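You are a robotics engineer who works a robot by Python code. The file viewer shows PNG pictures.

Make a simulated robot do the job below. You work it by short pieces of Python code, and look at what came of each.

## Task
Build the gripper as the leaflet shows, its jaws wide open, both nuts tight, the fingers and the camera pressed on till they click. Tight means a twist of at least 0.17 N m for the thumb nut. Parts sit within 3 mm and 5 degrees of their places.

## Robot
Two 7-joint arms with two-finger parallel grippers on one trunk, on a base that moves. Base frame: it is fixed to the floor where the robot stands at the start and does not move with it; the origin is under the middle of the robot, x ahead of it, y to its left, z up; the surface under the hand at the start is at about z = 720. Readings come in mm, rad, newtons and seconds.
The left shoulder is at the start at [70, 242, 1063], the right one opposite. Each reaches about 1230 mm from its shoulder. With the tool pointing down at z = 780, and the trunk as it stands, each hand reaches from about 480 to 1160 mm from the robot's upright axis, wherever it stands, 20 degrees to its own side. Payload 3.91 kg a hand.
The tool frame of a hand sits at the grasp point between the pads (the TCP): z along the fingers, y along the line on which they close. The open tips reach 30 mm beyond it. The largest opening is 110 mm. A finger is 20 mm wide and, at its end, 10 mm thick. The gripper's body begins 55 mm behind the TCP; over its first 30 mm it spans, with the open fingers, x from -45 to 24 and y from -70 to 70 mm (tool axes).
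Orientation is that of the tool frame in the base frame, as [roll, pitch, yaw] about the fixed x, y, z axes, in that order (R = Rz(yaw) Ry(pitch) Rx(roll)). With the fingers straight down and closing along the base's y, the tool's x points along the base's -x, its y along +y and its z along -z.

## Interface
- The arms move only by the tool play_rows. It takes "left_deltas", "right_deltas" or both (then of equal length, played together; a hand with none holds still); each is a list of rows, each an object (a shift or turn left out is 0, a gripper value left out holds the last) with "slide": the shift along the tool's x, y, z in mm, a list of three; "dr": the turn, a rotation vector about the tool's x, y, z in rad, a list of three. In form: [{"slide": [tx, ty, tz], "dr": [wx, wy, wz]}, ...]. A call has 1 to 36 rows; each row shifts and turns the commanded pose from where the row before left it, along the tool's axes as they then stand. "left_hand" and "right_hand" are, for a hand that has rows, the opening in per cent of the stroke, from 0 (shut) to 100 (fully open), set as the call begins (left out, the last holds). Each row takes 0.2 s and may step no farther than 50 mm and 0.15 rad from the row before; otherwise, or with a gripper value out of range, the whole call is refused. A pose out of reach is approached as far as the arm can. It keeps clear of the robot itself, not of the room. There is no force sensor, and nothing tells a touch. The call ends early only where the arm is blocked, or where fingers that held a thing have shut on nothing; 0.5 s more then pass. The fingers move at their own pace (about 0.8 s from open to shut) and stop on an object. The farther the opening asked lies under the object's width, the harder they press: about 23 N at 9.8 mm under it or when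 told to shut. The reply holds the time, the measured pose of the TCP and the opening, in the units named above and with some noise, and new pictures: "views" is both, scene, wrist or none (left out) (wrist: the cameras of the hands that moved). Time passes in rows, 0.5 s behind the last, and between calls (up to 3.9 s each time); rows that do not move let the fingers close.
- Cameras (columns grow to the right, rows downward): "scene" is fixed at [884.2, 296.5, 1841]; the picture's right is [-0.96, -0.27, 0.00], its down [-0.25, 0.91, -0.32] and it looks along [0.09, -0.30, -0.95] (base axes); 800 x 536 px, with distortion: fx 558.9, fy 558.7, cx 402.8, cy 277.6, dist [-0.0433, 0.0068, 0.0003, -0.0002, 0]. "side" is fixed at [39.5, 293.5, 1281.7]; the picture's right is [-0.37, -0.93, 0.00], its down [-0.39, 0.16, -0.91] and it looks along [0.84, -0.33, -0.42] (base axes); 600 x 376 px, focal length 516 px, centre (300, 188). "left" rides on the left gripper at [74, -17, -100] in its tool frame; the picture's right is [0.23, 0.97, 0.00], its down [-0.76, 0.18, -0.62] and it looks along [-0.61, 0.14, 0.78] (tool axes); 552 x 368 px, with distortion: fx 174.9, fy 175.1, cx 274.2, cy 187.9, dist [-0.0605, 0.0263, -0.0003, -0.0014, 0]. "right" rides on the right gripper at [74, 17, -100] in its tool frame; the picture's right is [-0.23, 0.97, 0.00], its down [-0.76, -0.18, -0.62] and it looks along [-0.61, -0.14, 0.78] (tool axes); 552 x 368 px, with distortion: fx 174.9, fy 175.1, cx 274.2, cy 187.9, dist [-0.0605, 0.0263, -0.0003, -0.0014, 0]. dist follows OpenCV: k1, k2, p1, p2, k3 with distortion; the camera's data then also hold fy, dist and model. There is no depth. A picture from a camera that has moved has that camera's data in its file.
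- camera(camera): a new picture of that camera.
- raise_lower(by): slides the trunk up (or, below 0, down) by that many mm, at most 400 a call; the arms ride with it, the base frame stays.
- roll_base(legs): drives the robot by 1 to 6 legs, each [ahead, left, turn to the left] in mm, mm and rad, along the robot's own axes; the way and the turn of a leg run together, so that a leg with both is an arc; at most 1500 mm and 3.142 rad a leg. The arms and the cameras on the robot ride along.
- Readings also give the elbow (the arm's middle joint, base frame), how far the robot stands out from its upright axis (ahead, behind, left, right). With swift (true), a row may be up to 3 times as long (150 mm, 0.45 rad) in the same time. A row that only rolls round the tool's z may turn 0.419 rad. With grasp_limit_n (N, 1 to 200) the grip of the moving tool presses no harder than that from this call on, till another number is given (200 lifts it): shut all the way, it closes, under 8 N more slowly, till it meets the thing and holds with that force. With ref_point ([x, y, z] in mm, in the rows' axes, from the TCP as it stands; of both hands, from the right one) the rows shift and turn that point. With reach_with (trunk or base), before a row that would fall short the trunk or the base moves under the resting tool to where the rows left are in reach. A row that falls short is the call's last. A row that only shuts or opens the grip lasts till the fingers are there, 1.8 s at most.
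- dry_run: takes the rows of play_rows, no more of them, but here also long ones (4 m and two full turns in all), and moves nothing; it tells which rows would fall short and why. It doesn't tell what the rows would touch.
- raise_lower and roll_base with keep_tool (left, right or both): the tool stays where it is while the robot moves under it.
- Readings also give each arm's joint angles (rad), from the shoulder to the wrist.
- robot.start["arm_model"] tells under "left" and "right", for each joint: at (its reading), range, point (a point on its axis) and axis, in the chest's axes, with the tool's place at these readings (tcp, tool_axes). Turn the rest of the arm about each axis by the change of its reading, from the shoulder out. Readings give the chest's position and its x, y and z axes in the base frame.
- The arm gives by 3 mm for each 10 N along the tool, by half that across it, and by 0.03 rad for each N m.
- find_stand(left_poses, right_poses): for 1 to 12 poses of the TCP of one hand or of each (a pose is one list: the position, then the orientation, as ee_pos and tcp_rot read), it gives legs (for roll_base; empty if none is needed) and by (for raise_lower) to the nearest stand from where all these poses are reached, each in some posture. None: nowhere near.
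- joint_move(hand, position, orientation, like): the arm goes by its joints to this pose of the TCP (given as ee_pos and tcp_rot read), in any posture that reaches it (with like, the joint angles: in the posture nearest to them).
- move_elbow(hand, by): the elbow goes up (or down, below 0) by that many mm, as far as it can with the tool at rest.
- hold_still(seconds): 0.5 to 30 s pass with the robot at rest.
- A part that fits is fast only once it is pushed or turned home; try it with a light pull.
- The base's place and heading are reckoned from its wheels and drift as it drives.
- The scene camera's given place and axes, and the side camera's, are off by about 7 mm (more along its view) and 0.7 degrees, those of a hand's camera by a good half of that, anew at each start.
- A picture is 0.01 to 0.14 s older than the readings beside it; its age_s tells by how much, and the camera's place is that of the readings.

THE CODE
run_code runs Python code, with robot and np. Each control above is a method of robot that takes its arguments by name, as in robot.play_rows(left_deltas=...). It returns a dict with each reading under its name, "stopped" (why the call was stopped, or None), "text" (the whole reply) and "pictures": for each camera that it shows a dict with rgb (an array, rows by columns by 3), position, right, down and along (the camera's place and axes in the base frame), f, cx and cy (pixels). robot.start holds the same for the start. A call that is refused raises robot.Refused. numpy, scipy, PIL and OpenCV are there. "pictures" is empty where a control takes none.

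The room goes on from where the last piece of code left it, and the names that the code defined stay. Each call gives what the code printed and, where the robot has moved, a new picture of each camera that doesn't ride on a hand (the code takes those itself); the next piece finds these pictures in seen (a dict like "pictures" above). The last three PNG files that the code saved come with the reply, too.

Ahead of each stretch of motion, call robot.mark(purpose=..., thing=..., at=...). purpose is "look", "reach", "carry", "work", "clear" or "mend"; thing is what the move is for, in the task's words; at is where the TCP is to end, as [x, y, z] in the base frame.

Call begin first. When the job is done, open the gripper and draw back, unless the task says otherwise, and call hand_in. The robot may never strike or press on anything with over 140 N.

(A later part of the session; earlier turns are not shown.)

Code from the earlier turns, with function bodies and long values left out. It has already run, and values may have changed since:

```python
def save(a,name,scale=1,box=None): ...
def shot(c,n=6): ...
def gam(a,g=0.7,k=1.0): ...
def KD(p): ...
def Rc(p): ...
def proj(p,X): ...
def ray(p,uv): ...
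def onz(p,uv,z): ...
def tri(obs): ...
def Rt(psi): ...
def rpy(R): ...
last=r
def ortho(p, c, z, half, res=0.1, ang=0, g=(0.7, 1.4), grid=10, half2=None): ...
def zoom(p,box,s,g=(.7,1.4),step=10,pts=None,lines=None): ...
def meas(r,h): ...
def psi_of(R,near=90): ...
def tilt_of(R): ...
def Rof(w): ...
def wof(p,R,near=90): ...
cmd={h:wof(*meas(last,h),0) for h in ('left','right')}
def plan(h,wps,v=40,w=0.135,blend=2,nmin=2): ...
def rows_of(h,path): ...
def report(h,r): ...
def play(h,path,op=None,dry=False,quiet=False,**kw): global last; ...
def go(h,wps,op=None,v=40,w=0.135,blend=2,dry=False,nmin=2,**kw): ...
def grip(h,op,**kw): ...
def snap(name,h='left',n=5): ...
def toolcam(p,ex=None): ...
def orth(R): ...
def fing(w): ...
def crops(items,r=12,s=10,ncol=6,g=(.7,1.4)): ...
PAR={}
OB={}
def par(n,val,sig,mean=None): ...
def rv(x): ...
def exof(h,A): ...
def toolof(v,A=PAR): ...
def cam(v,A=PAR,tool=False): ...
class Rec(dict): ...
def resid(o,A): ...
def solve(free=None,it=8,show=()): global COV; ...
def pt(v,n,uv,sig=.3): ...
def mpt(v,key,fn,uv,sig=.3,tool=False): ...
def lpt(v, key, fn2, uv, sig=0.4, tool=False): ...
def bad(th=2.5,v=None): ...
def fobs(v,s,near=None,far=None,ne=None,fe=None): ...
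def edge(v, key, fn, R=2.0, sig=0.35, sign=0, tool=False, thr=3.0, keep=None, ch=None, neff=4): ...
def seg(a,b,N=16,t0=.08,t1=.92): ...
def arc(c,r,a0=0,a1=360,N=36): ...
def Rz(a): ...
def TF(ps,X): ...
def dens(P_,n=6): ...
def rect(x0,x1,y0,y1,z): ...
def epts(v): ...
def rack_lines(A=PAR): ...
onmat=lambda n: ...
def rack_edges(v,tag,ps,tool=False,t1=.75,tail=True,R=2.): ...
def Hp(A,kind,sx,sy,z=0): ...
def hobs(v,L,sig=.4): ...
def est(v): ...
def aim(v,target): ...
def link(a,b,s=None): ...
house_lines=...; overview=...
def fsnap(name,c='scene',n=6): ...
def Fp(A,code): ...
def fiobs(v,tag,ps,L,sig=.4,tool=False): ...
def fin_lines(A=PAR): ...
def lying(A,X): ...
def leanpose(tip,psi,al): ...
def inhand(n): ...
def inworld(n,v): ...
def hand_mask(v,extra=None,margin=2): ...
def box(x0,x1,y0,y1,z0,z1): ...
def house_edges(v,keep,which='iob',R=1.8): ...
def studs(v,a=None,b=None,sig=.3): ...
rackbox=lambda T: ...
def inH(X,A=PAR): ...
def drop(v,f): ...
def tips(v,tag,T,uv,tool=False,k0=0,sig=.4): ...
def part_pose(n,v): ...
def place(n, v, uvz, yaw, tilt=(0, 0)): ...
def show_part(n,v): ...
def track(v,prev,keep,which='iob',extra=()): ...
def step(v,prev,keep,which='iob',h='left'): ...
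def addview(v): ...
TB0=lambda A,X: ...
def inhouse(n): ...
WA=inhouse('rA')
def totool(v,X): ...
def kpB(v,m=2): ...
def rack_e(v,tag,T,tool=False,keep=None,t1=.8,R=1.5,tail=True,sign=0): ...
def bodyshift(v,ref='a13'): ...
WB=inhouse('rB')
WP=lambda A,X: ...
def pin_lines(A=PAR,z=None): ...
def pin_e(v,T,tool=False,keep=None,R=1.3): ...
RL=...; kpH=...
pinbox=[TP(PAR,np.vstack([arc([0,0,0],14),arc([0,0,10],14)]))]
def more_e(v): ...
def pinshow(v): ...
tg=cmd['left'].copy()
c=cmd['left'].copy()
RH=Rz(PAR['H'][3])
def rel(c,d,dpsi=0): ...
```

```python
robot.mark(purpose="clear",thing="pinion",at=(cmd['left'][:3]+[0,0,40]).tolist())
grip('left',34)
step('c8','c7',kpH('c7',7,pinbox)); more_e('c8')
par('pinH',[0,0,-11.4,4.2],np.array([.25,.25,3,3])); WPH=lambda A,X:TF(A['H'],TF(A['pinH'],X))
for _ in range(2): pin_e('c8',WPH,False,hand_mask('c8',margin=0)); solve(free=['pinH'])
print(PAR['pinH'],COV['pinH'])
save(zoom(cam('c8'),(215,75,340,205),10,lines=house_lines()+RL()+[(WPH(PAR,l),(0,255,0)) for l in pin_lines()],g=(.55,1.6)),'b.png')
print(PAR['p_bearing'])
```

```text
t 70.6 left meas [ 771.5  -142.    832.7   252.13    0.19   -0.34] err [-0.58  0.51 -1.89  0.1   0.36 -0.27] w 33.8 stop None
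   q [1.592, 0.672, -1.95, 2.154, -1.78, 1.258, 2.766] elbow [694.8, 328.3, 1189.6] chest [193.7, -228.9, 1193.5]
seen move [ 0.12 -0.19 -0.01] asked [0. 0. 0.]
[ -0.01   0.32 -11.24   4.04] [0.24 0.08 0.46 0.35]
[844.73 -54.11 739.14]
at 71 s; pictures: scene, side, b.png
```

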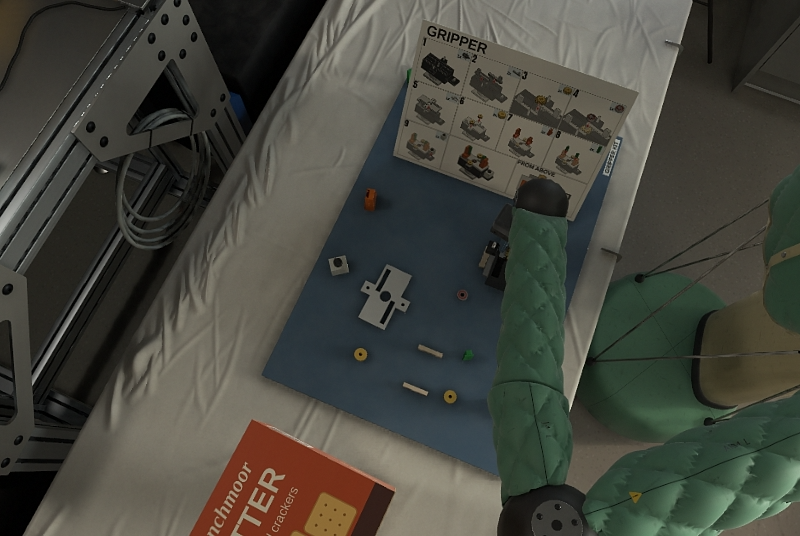

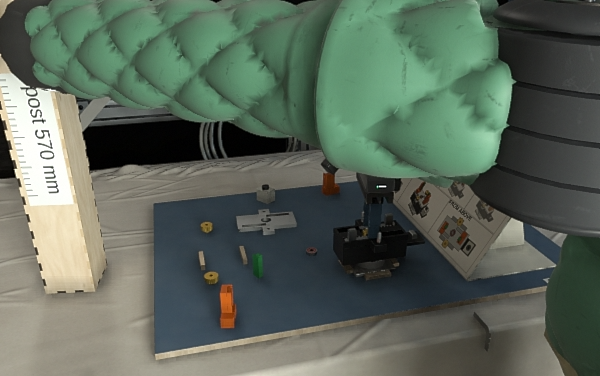

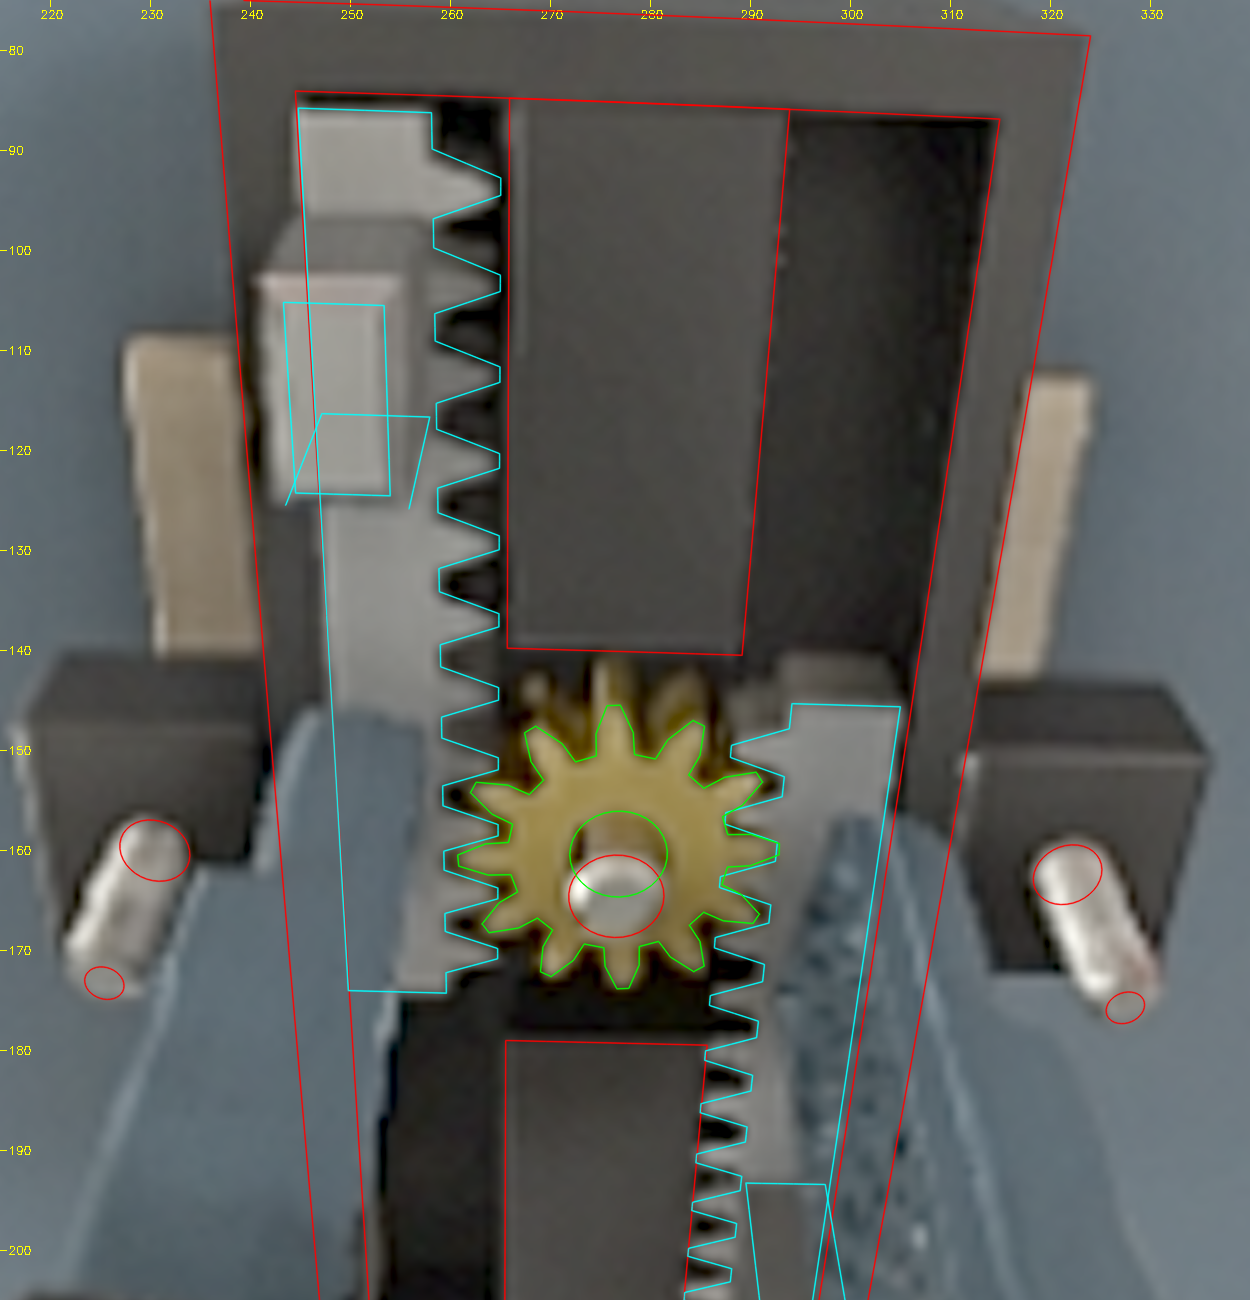

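```python
c=cmd['left']; X=PAR['p_bearing']; zm=PAR['zmat'][0]
robot.mark(purpose="reach",thing="bearing",at=[X[0],X[1],zm+32])
wp=[[c[0],c[1],872,c[3]],[X[0]-6,X[1]-8,868,252],[X[0],X[1],830,252],aim('c8',[X[0],X[1],zm+47,252])]
go('left',wp,v=[20,32,32,20]); snap('d1'); addview('d1')
par('bd',[7.3,11,4.3],np.array([.5,.3,.4])); par('be0',X[:2],2); WBe=lambda A,X:np.array(X,float)+[A['be0'][0],A['be0'][1],A['zmat'][0]]
OB[('c','be')]={'raw':lambda A:(A['p_bearing']-WBe(A,[0,0,A['bd'][0]]))/.1}
def be_lines(A=PAR): h,R,r=A['bd']; return [arc([0,0,h],R),arc([0,0,h],r),arc([0,0,0],R)]
overview('d1',lines=house_lines()); save(zoom(cam('d1'),(245,125,305,195),14,lines=[WBe(PAR,l) for l in be_lines()]),'b.png')
```

```text
t 73.3 left meas [846.5  -53.6  778.7  252.02  -0.08  -0.07] err [ 1.18  0.45 -0.98  0.11  0.23 -0.31] w 33.8 stop None
   q [1.555, 0.778, -1.983, 1.995, -1.777, 1.189, 2.512] elbow [655.1, 372.8, 1165.8] chest [192.4, -227.4, 1188.1]
at 73 s; pictures: scene, side, a.png, b.png
```

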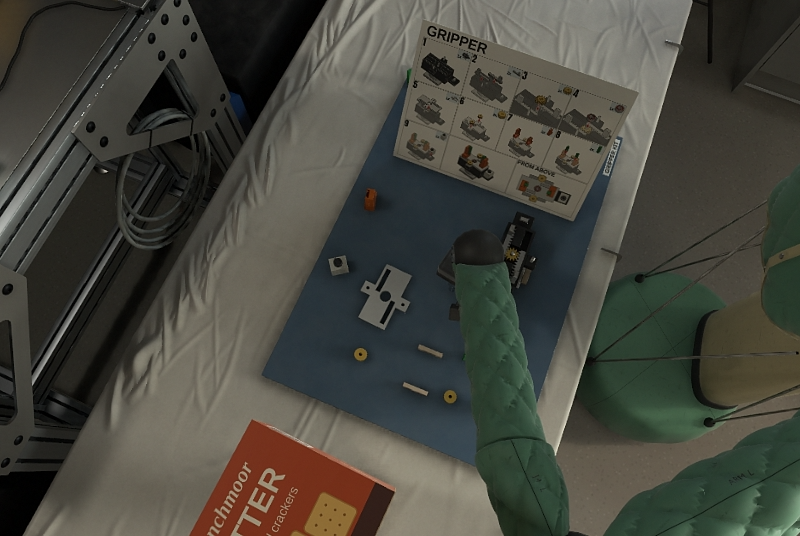

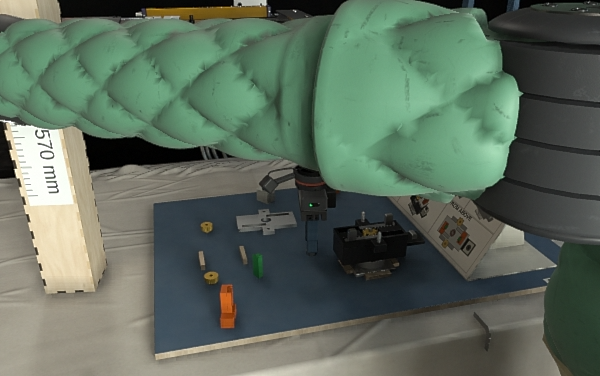

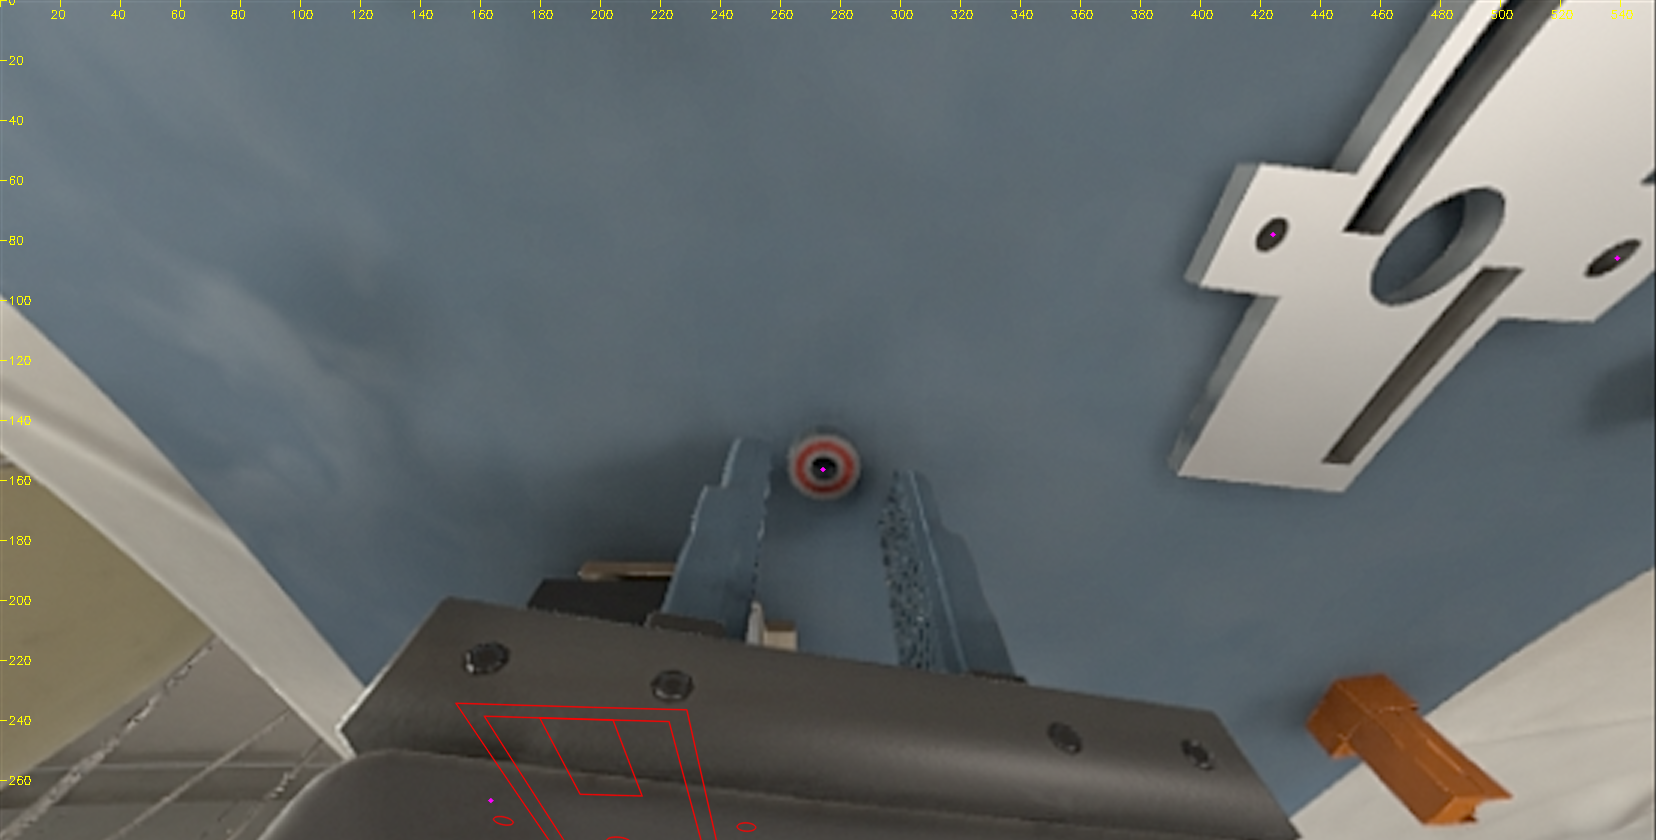

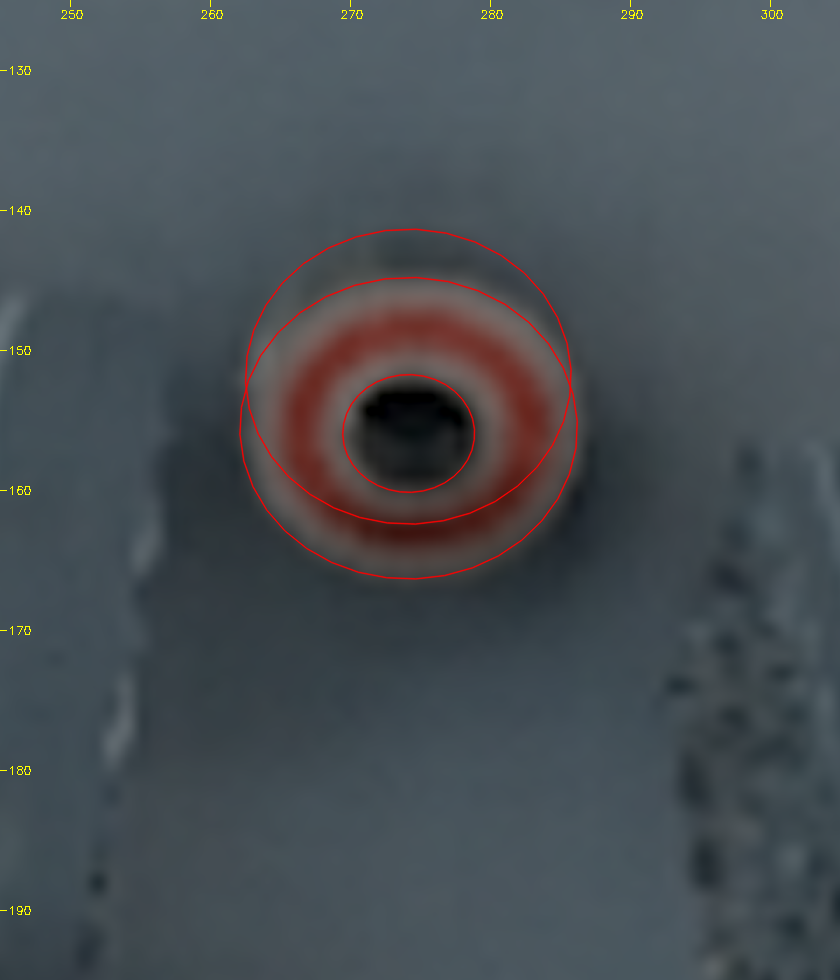

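```python
par('br',[6.4,8.8],.6)
def be_e(v,T,tool=False,keep=None):
    edge(v,'behole',lambda A:T(A,arc([0,0,A['bd'][0]],A['bd'][2])),tool=tool,neff=5,keep=keep,R=1.2)
    for i in (0,1): edge(v,('bered',i),lambda A,i=i:T(A,arc([0,0,A['bd'][0]],A['br'][i])),tool=tool,neff=8,keep=keep,R=1.5,ch=[1,-.5,-.5],sign=(1,-1)[i])
pt('d1','ch1',(423.9,78),.5); pt('d1','ch2',(537.3,86.2),.7)
for _ in range(2): be_e('d1',WBe); solve(free=['v_d1','be0','p_bearing','bd','br'])
print([(k,len(o['uv'])) for k,o in OB.items() if k[0]=='d1'],PAR['br'],PAR['bd'],PAR['be0'],est('d1'))
go('left',[aim('d1',[*PAR['be0'],zm+31.8,252])],v=7)
grip('left',0); snap('d2'); addview('d2'); link('d1','d2')
par('gBe',[0,0,-31.8,0,0,0],np.array([3,.15,2,.01,.4,.4])); TBe=inhand('gBe')
OB[('c','gBemat')]={'raw':lambda A:(inworld('gBe','d2')(A,[[-10,0,0],[10,0,0]])[:,2]-A['zmat'][0])/.2}
for _ in range(2): be_e('d2',TBe,True); solve(free=['gBe','v_d2'])
print(PAR['gBe']); c=cmd['left']; T=PAR['H'][:3]
if 18<last['left_gripper_width']<23:
    robot.mark(purpose="carry",thing="bearing",at=(T+[0,0,31]).tolist())
    wp=[[c[0],c[1],835,252],[c[0]-10,c[1]-12,870,252],[T[0],T[1],870,252],aim('c5',[T[0],T[1],T[2]+31.8+9,252])]
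    go('left',wp,v=[24,25,25,11]); snap('d3'); addview('d3')
    bebox=[TBe(PAR,np.vstack([arc([0,0,-12],14),arc([0,0,7],11)]))]
    track('d3','c5',kpH('d3',3,bebox)); more_e('d3'); house_edges('d3',kpH('d3',2,bebox)); more_e('d3')
    for _ in range(2): be_e('d3',TBe,True); solve(free=['gBe','v_d2'])
    print(PAR['gBe']); show_part('gBe','d3')
    beshow=lambda v:zoom(cam(v),(215,75,340,195),10,lines=house_lines()+[(inworld('gBe',v)(PAR,l),(0,255,0)) for l in be_lines()],pts=epts(v),g=(.55,1.6))
    save(beshow('d3'),'b.png')
```

```text
[(('d1', 'ch1'), 1), (('d1', 'ch2'), 1), (('d1', 'behole'), 36), (('d1', ('bered', 0)), 36), (('d1', ('bered', 1)), 36)] [5.92 9.02] [ 7.76 11.    4.11] [844.81 -54.14] [846.12 -54.03 779.54 252.07  -0.04  -0.04]
t 74.7 left meas [845.6  -54.3  761.3  252.02  -0.08  -0.07] err [ 1.59 -0.14 -1.85  0.18  0.19 -0.34] w 33.8 stop None
   q [1.531, 0.773, -1.986, 1.983, -1.798, 1.175, 2.515] elbow [658.2, 372.7, 1155.7] chest [192.3, -227.5, 1188.1]
t 75.4 left meas [845.2  -54.   761.3  251.45   0.01   0.03] err [ 1.19  0.16 -1.85 -0.39  0.29 -0.24] w 21.0 stop None
   q [1.531, 0.773, -1.988, 1.983, -1.798, 1.175, 2.506] elbow [658.2, 372.7, 1155.7] chest [192.2, -227.4, 1188.1]
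[  0.5    0.   -31.55   0.     0.02  -0.09]
t 78.3 left meas [ 772.9  -139.8   844.2   252.02    0.39   -0.28] err [ 0.55  2.8  -0.46 -0.1   0.28  0.03] w 21.0 stop None
   q [1.611, 0.675, -1.939, 2.162, -1.758, 1.274, 2.765] elbow [690.8, 330.4, 1196.1] chest [191.5, -228.5, 1188.6]
[  0.47  -0.01 -31.53   0.     0.02  -0.09]
gBe d3 uvz [0.63 0.72 9.04] yaw -11.07 z axis (deg) [ 0.31 -0.28]
at 78 s; pictures: scene, side, b.png
```

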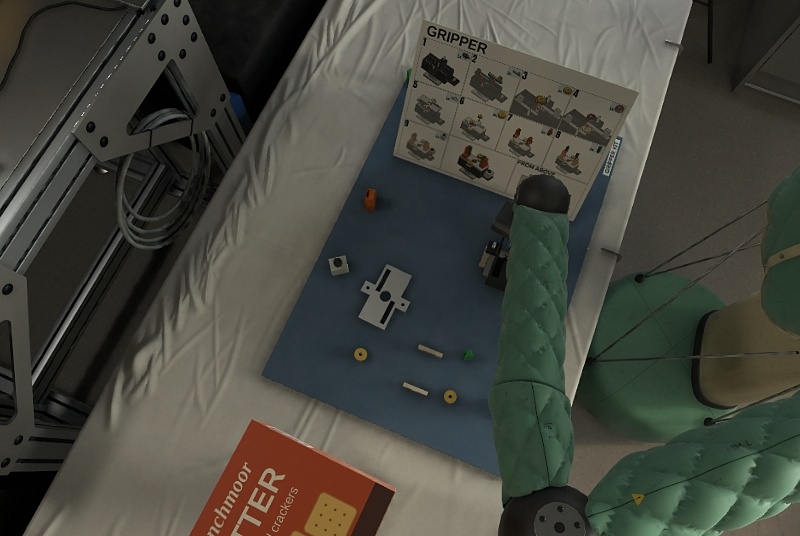

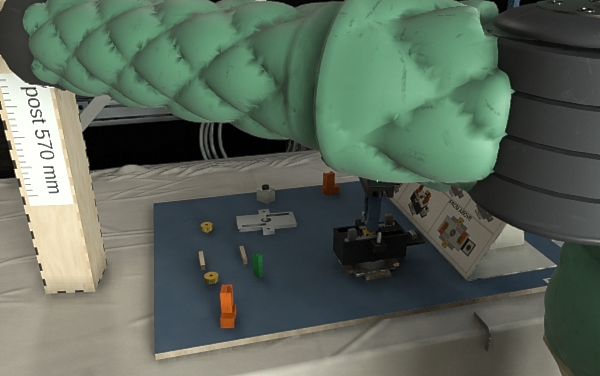

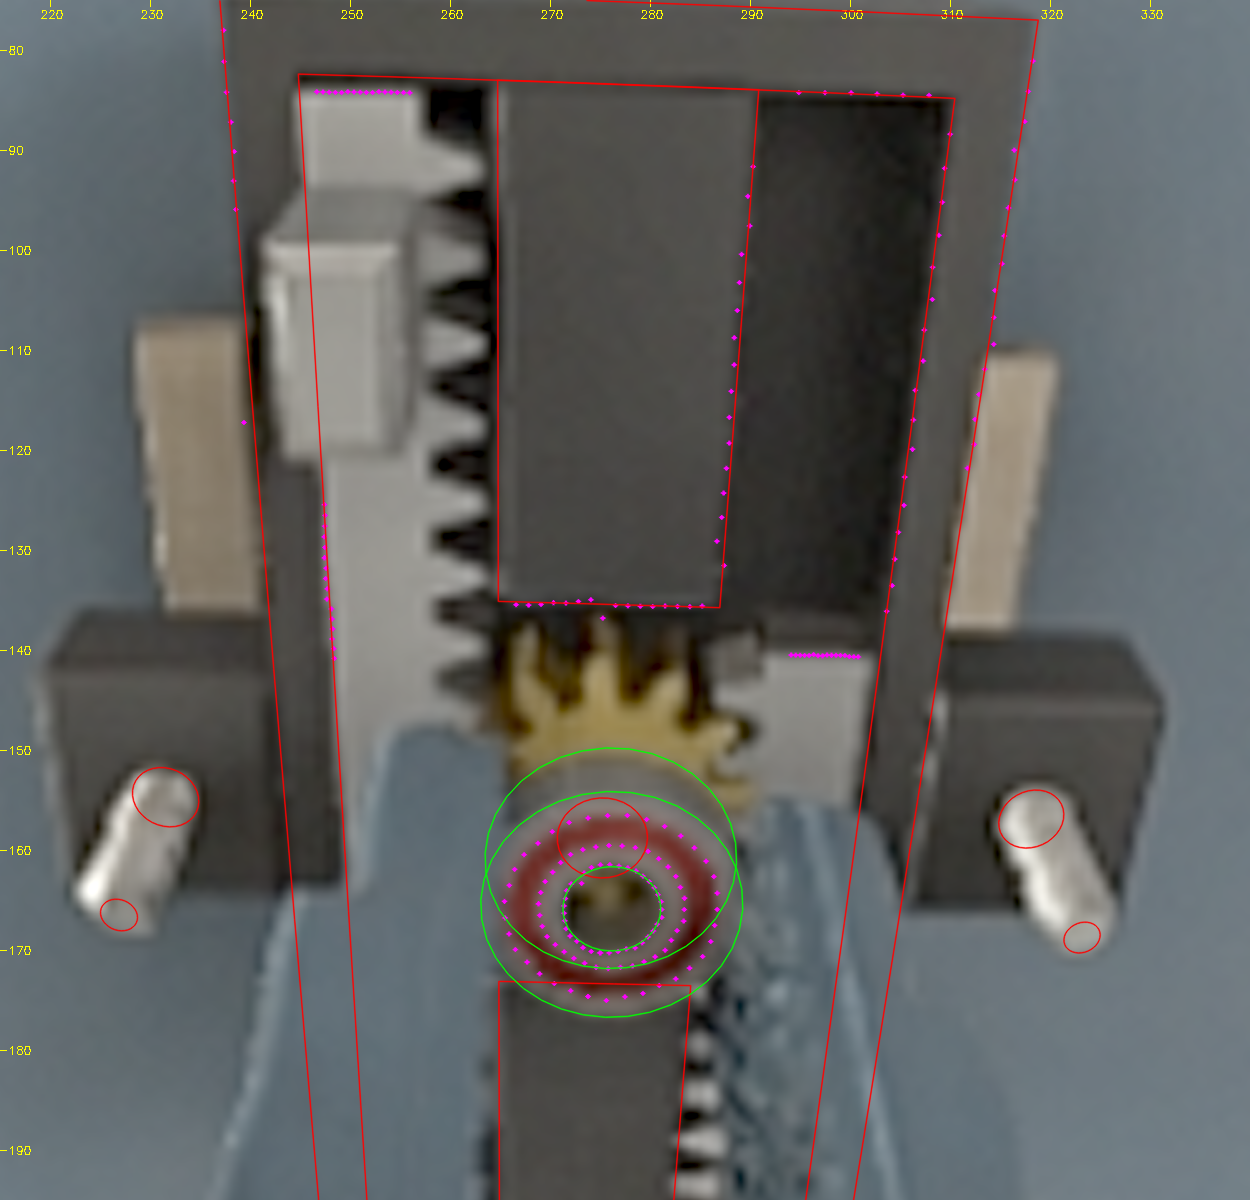

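```python
go('left',[place('gBe','d3',[0.05,0.15,7.5],-11),place('gBe','d3',[0.05,0.15,1.5],-11)],v=[1.5,2])
step('d4','d3',kpH('d3',4,bebox)); more_e('d4'); show_part('gBe','d4'); save(beshow('d4'),'b.png')
```

```text
t 79.9 left meas [ 772.5  -140.    836.2   251.91   -0.41    0.23] err [ 0.48  1.8  -0.92 -0.29 -0.24  0.23] w 21.0 stop None
   q [1.597, 0.679, -1.939, 2.157, -1.761, 1.262, 2.756] elbow [691.5, 332.5, 1187.9] chest [191.5, -228.4, 1188.6]
seen move [-0.72 -0.55 -7.37] asked [-0.75 -0.42 -7.54]
gBe d4 uvz [ 0.22 -0.02  1.58] yaw -11.14 z axis (deg) [-0.47  0.12]
at 80 s; pictures: scene, side, b.png
```

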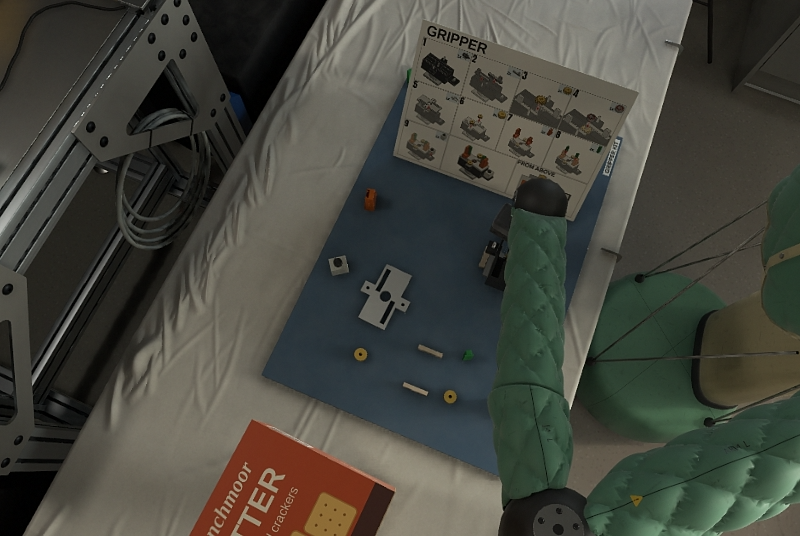

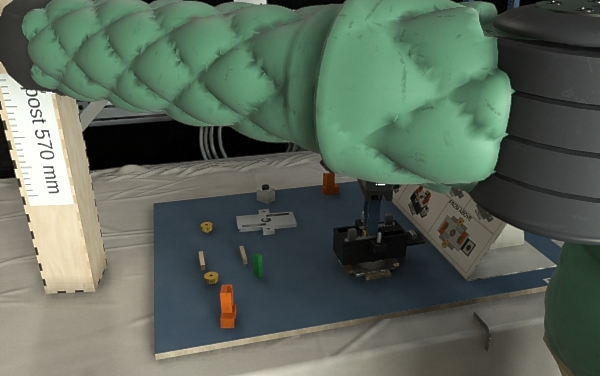

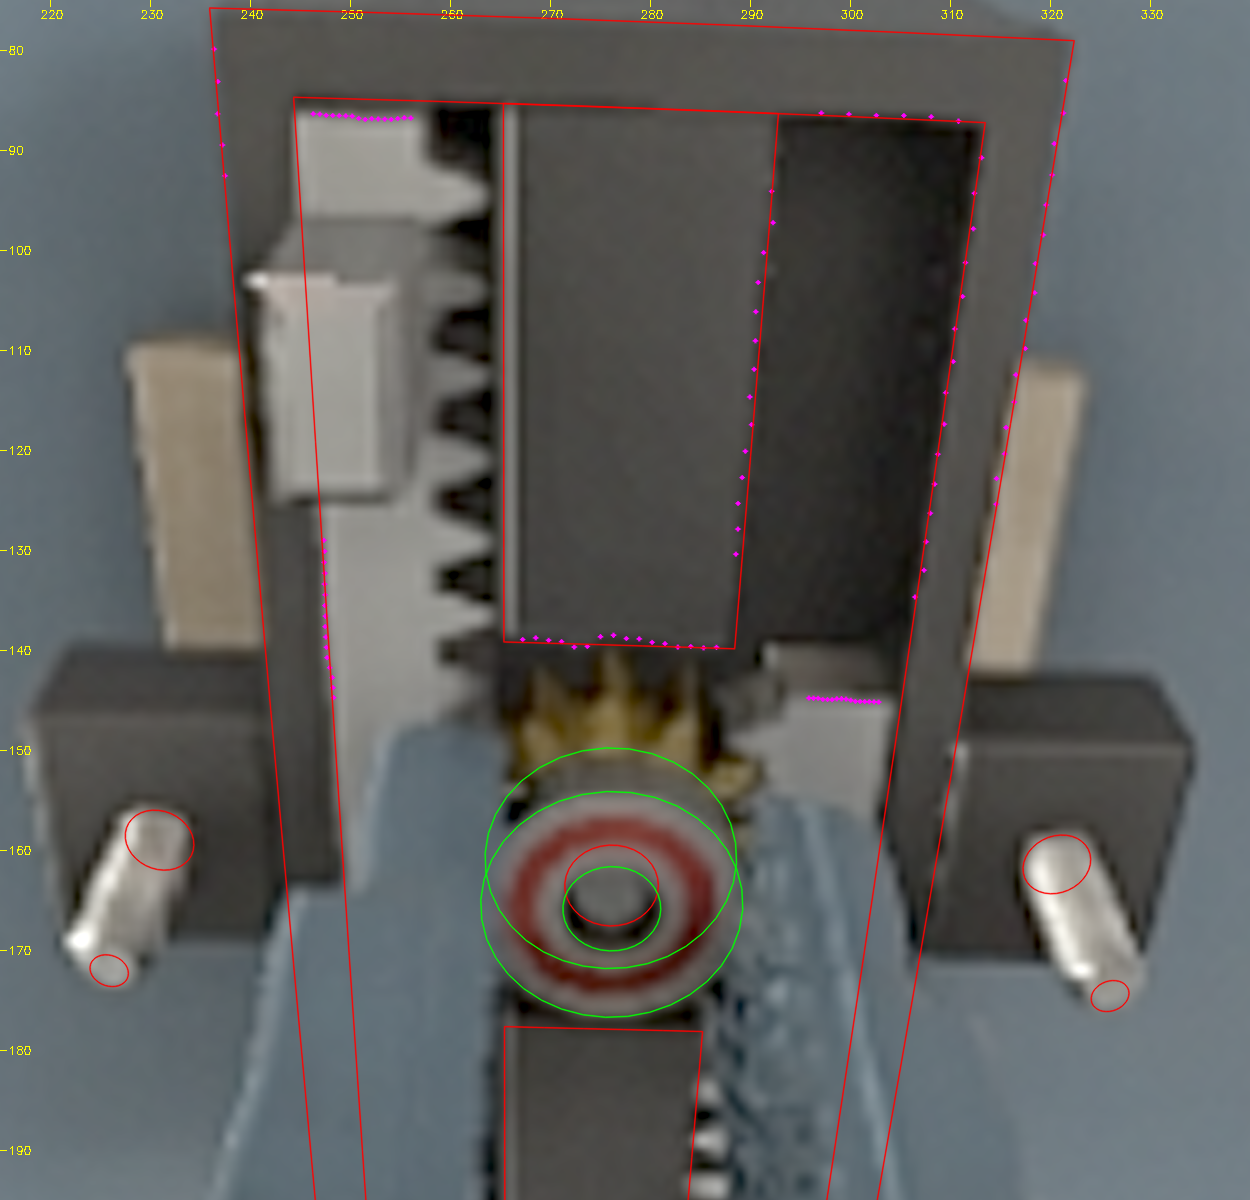

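```python
go('left',[rel(cmd['left'],[0,0,-3.0])],v=2)
step('d5','d4',kpH('d4',4,bebox)); more_e('d5'); show_part('gBe','d5')
robot.mark(purpose="clear",thing="bearing",at=(cmd['left'][:3]+[0,0,40]).tolist())
grip('left',31)
step('d6','d5',kpH('d5',7,bebox)); more_e('d6')
save(np.hstack([zoom(cam(v),(240,130,315,195),11,lines=[(inworld('gBe',v)(PAR,l),(0,255,0)) for l in be_lines()[:1]],g=(.55,1.6)) for v in ('d5','d6')]),'a.png')
cc=(PAR['p_ch1']+PAR['p_ch2'])/2; d=PAR['p_ch2']-PAR['p_ch1']; print(cc,np.linalg.norm(d))
par('cov0',[cc[0],cc[1],np.degrees(np.arctan2(d[1],d[0]))-90],3); WC=lambda A,X:TF(onmat('cov0')(A),X)
par('cd',[63,28.7,11,51,39.7,3.5,11.5,8],np.array([2,2,2,2,1,1,1,1])); par('cs',[0,52.5,14.5,23.5],2)
def cov_lines(A=PAR,z=None):
    L,W_,e,E,hy,hr,cr,t=A['cd']; x0,x1,y0,y1=A['cs']; t=t if z is None else z
    o=[(L,W_),(e,W_),(e,E),(-e,E),(-e,W_),(-L,W_)]; o=o+[(-x,-y) for x,y in o]; o.append(o[0])
    return [dens([(x,y,t) for x,y in o]),arc([0,0,t],cr),arc([0,hy,t],hr),arc([0,-hy,t],hr),rect(x0,x1,y0,y1,t),rect(-x0,-x1,-y0,-y1,t)]
CL=[WC(PAR,l) for l in cov_lines()]
save(np.hstack([zoom(cam('b1'),(360,10,552,180),4,lines=CL),zoom(cam('d1'),(380,0,552,170),4,lines=CL)]),'b.png')
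save(np.hstack([ortho(cam(v),cc,cc[2],70,.17,PAR['cov0'][2],half2=58) for v in ('a4','b1')]),'c.png')
```

```text
t 80.9 left meas [ 772.4  -142.2   833.9   251.91   -0.41    0.23] err [ 0.38 -0.4  -0.22 -0.29 -0.24  0.23] w 21.0 stop None
   q [1.595, 0.681, -1.941, 2.155, -1.765, 1.26, 2.754] elbow [690.5, 331.6, 1183.6] chest [191.4, -228.6, 1188.6]
seen move [-0.06  0.29 -1.98] asked [ 0.  0. -3.]
gBe d5 uvz [ 0.04  0.25 -0.49] yaw -11.15 z axis (deg) [-0.43  0.17]
t 81.7 left meas [ 771.1  -139.6   833.1   251.9    -0.37    0.34] err [-0.92  2.2  -1.02 -0.29 -0.21  0.34] w 30.7 stop None
   q [1.593, 0.681, -1.941, 2.157, -1.765, 1.26, 2.754] elbow [691.9, 331.6, 1186.2] chest [191.4, -228.4, 1188.6]
seen move [-0.88 -0.64 -0.42] asked [0. 0. 0.]
[995.26  -8.3  740.19] 80.01811271420046
at 82 s; pictures: scene, side, a.png, b.png, c.png
```

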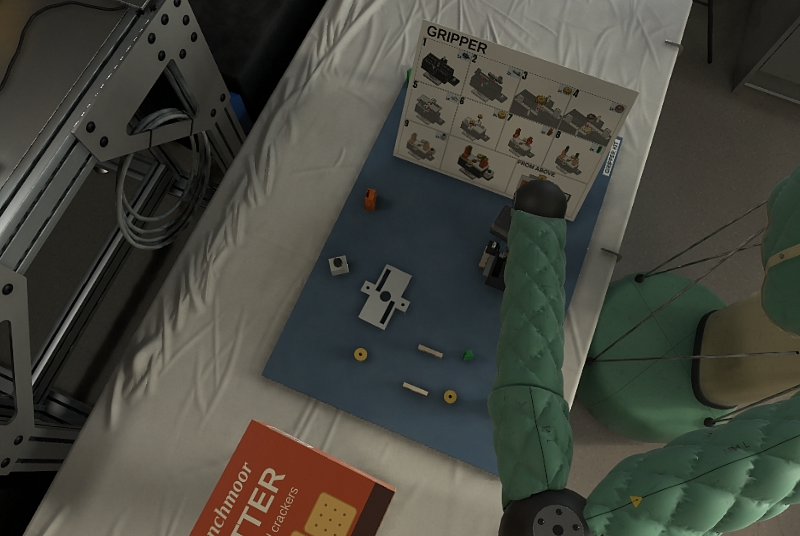

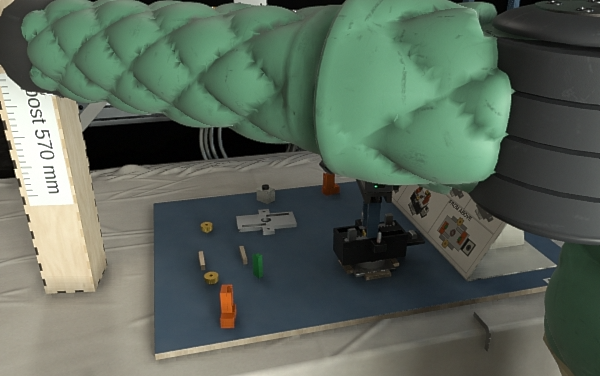

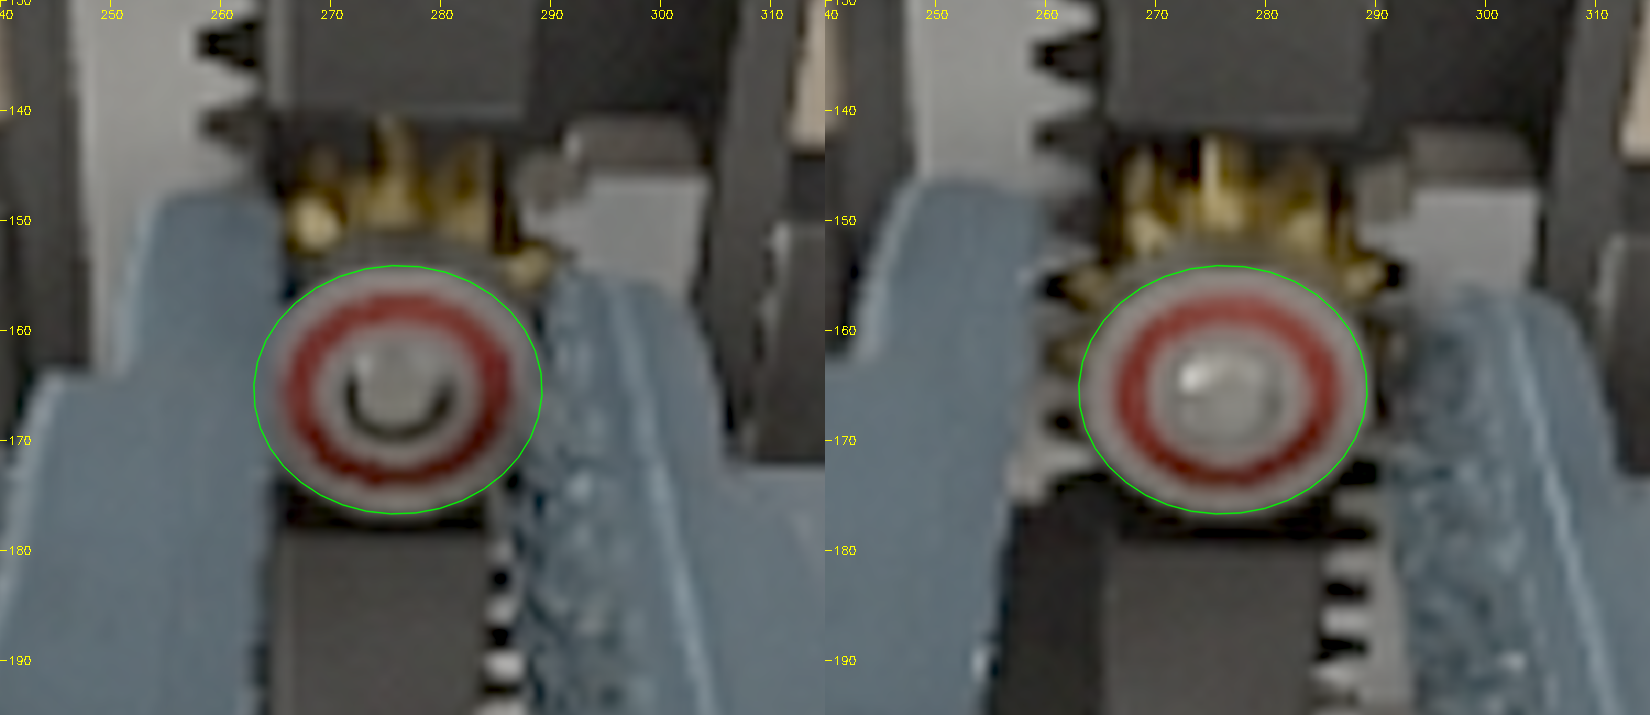

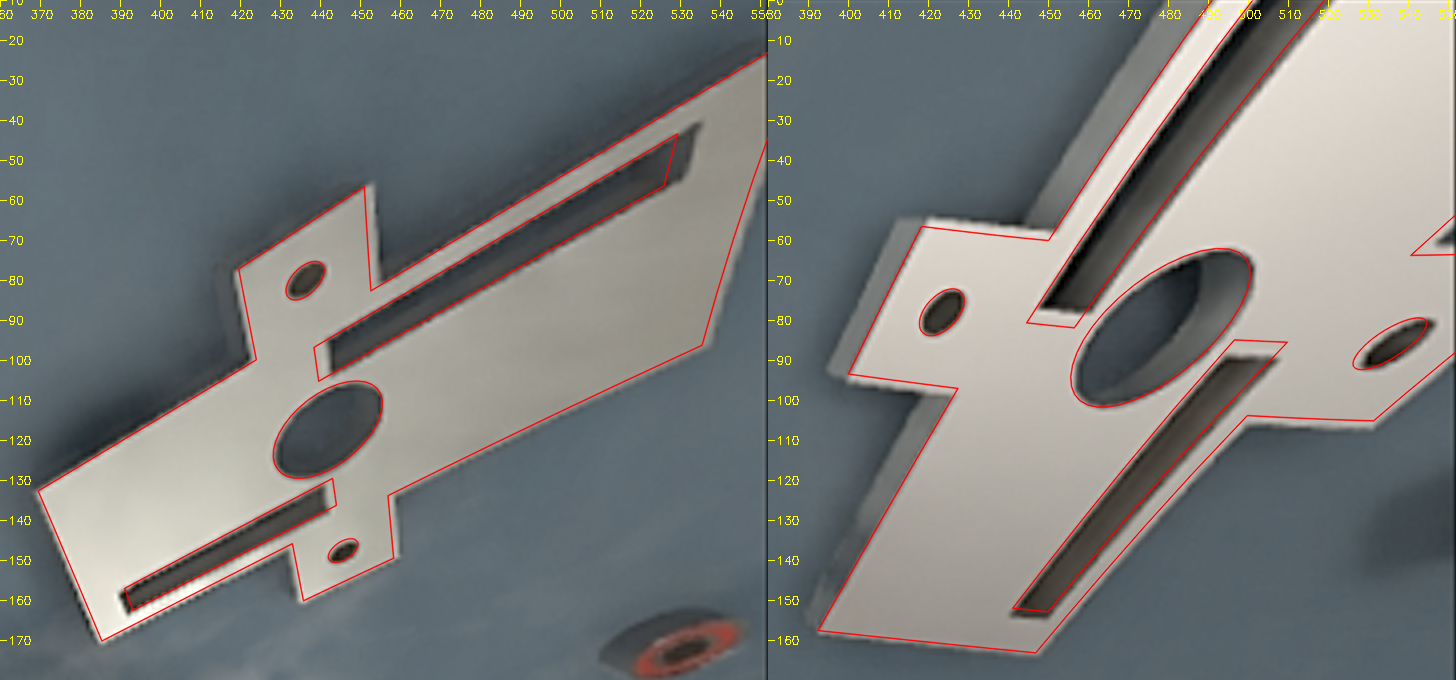

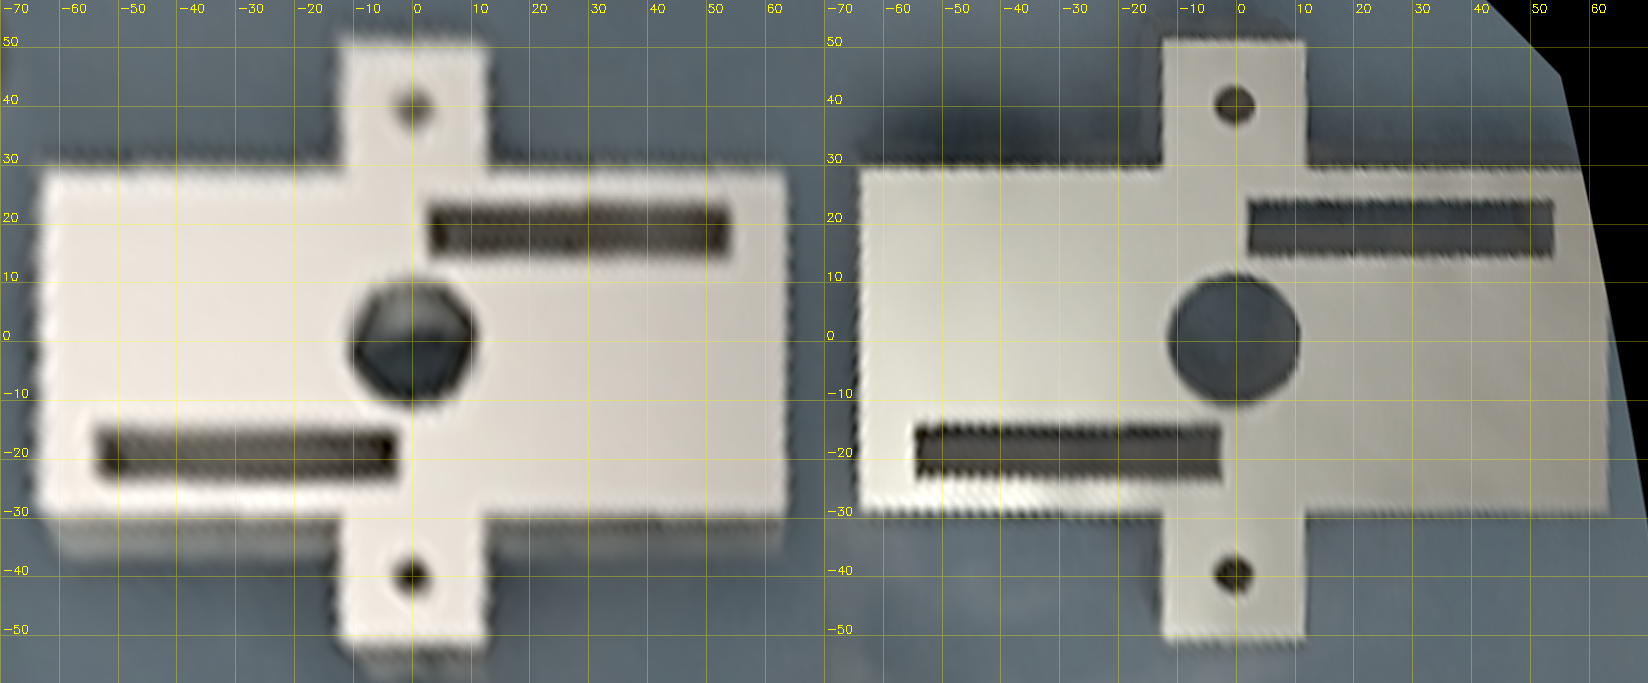

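```python
PAR['cs'][:]=[2.3,54,14.2,23.9]; PAR['cd'][:4]=[63.2,29,12.2,51]; PAR['cd'][7]=8.7
def cov_e(v,T,tool=False,keep=None,R=1.8):
    def S_(f,key,s,neff=4,N=16): edge(v,('cov',key,s),lambda A:T(A,seg(*[(s*x,s*y,A['cd'][7]) for x,y in f(A['cd'],A['cs'])],N)),tool=tool,keep=keep,R=R,neff=neff,thr=6,sign=1)
    for s in (1,-1):
        S_(lambda d,c:[(d[0],d[1]),(d[2],d[1])],1,s); S_(lambda d,c:[(-d[2],d[1]),(-d[0],d[1])],2,s); S_(lambda d,c:[(d[0],-d[1]),(d[0],d[1])],3,s)
        S_(lambda d,c:[(d[2],d[1]),(d[2],d[3])],4,s,2); S_(lambda d,c:[(d[2],d[3]),(-d[2],d[3])],5,s,2); S_(lambda d,c:[(-d[2],d[3]),(-d[2],d[1])],6,s,2)
        S_(lambda d,c:[(c[1],c[2]),(c[0],c[2])],7,s); S_(lambda d,c:[(c[0],c[3]),(c[1],c[3])],8,s); S_(lambda d,c:[(c[0],c[2]),(c[0],c[3])],9,s,1,5); S_(lambda d,c:[(c[1],c[3]),(c[1],c[2])],10,s,1,5)
        edge(v,('cov','h',s),lambda A,s=s:T(A,arc([0,s*A['cd'][4],A['cd'][7]],A['cd'][5],360,0,20)),tool=tool,keep=keep,R=R,neff=4,thr=6,sign=1)
    edge(v,('cov','c'),lambda A:T(A,arc([0,0,A['cd'][7]],A['cd'][6],360,0)),tool=tool,keep=keep,R=R,neff=6,thr=6,sign=1)
OB[('c','cov')]={'raw':lambda A:np.r_[(np.array([A['p_ch1'],A['p_ch2']])-WC(A,[[0,-A['cd'][4],A['cd'][7]],[0,A['cd'][4],A['cd'][7]]])).ravel()/.1,(A['cd'][4]-A['stud'][0])/.05]}
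for v in ('a4','b1','d1','a13','S'): cov_e(v,WC,keep=hand_mask(v) if v!='S' else None); print(v,sum(len(o['uv']) for k,o in OB.items() if k[0]==v and k[1][0]=='cov'))
solve(it=4,show=['cov0','cd','cs','zmat','exleft','H','hd'])
print((onz(cam('S'),[(328.3,259),(345,255),(348.3,268.5),(331.3,272)],755)-[*PAR['cov0'][:2],0])@Rz(PAR['cov0'][2]))
CL=[WC(PAR,l) for l in cov_lines()]
save(np.hstack([zoom(cam('b1'),(360,10,552,180),4,lines=CL,pts=epts('b1')),zoom(cam('d1'),(380,0,552,170),4,lines=CL,pts=epts('d1'))]),'b.png')
```

```text
a4 11
b1 72
d1 27
a13 38
S 82
cov0 [ 994.99   -7.96 -100.69] +- [0.3  0.28 0.11]
cd [61.52 30.04 13.12 49.88 39.85  4.6  12.53  8.93] +- [0.16 0.21 0.07 0.35 0.12 0.11 0.13 0.29]
cs [ 3.34 52.46 16.29 22.13] +- [0.27 0.37 0.22 0.33]
zmat [731.19] +- [0.44]
exleft [ 0.28 -1.86 -2.6  -0.15 -0.03  0.22] +- [0.21 0.14 0.35 0.05 0.06 0.06]
H [ 771.83 -142.09  802.81  -96.91] +- [0.18 0.19 0.42 0.07]
hd [58.23 23.73 63.38 28.9  19.35  9.35 12.19] +- [0.11 0.05 0.15 0.06 0.1  0.03 0.67]
[[ 15.44 138.   755.  ]
 [ 38.41 111.39 755.  ]
 [ 15.39  91.47 755.  ]
 [ -6.66 118.97 755.  ]]
at 82 s; pictures: b.png
```

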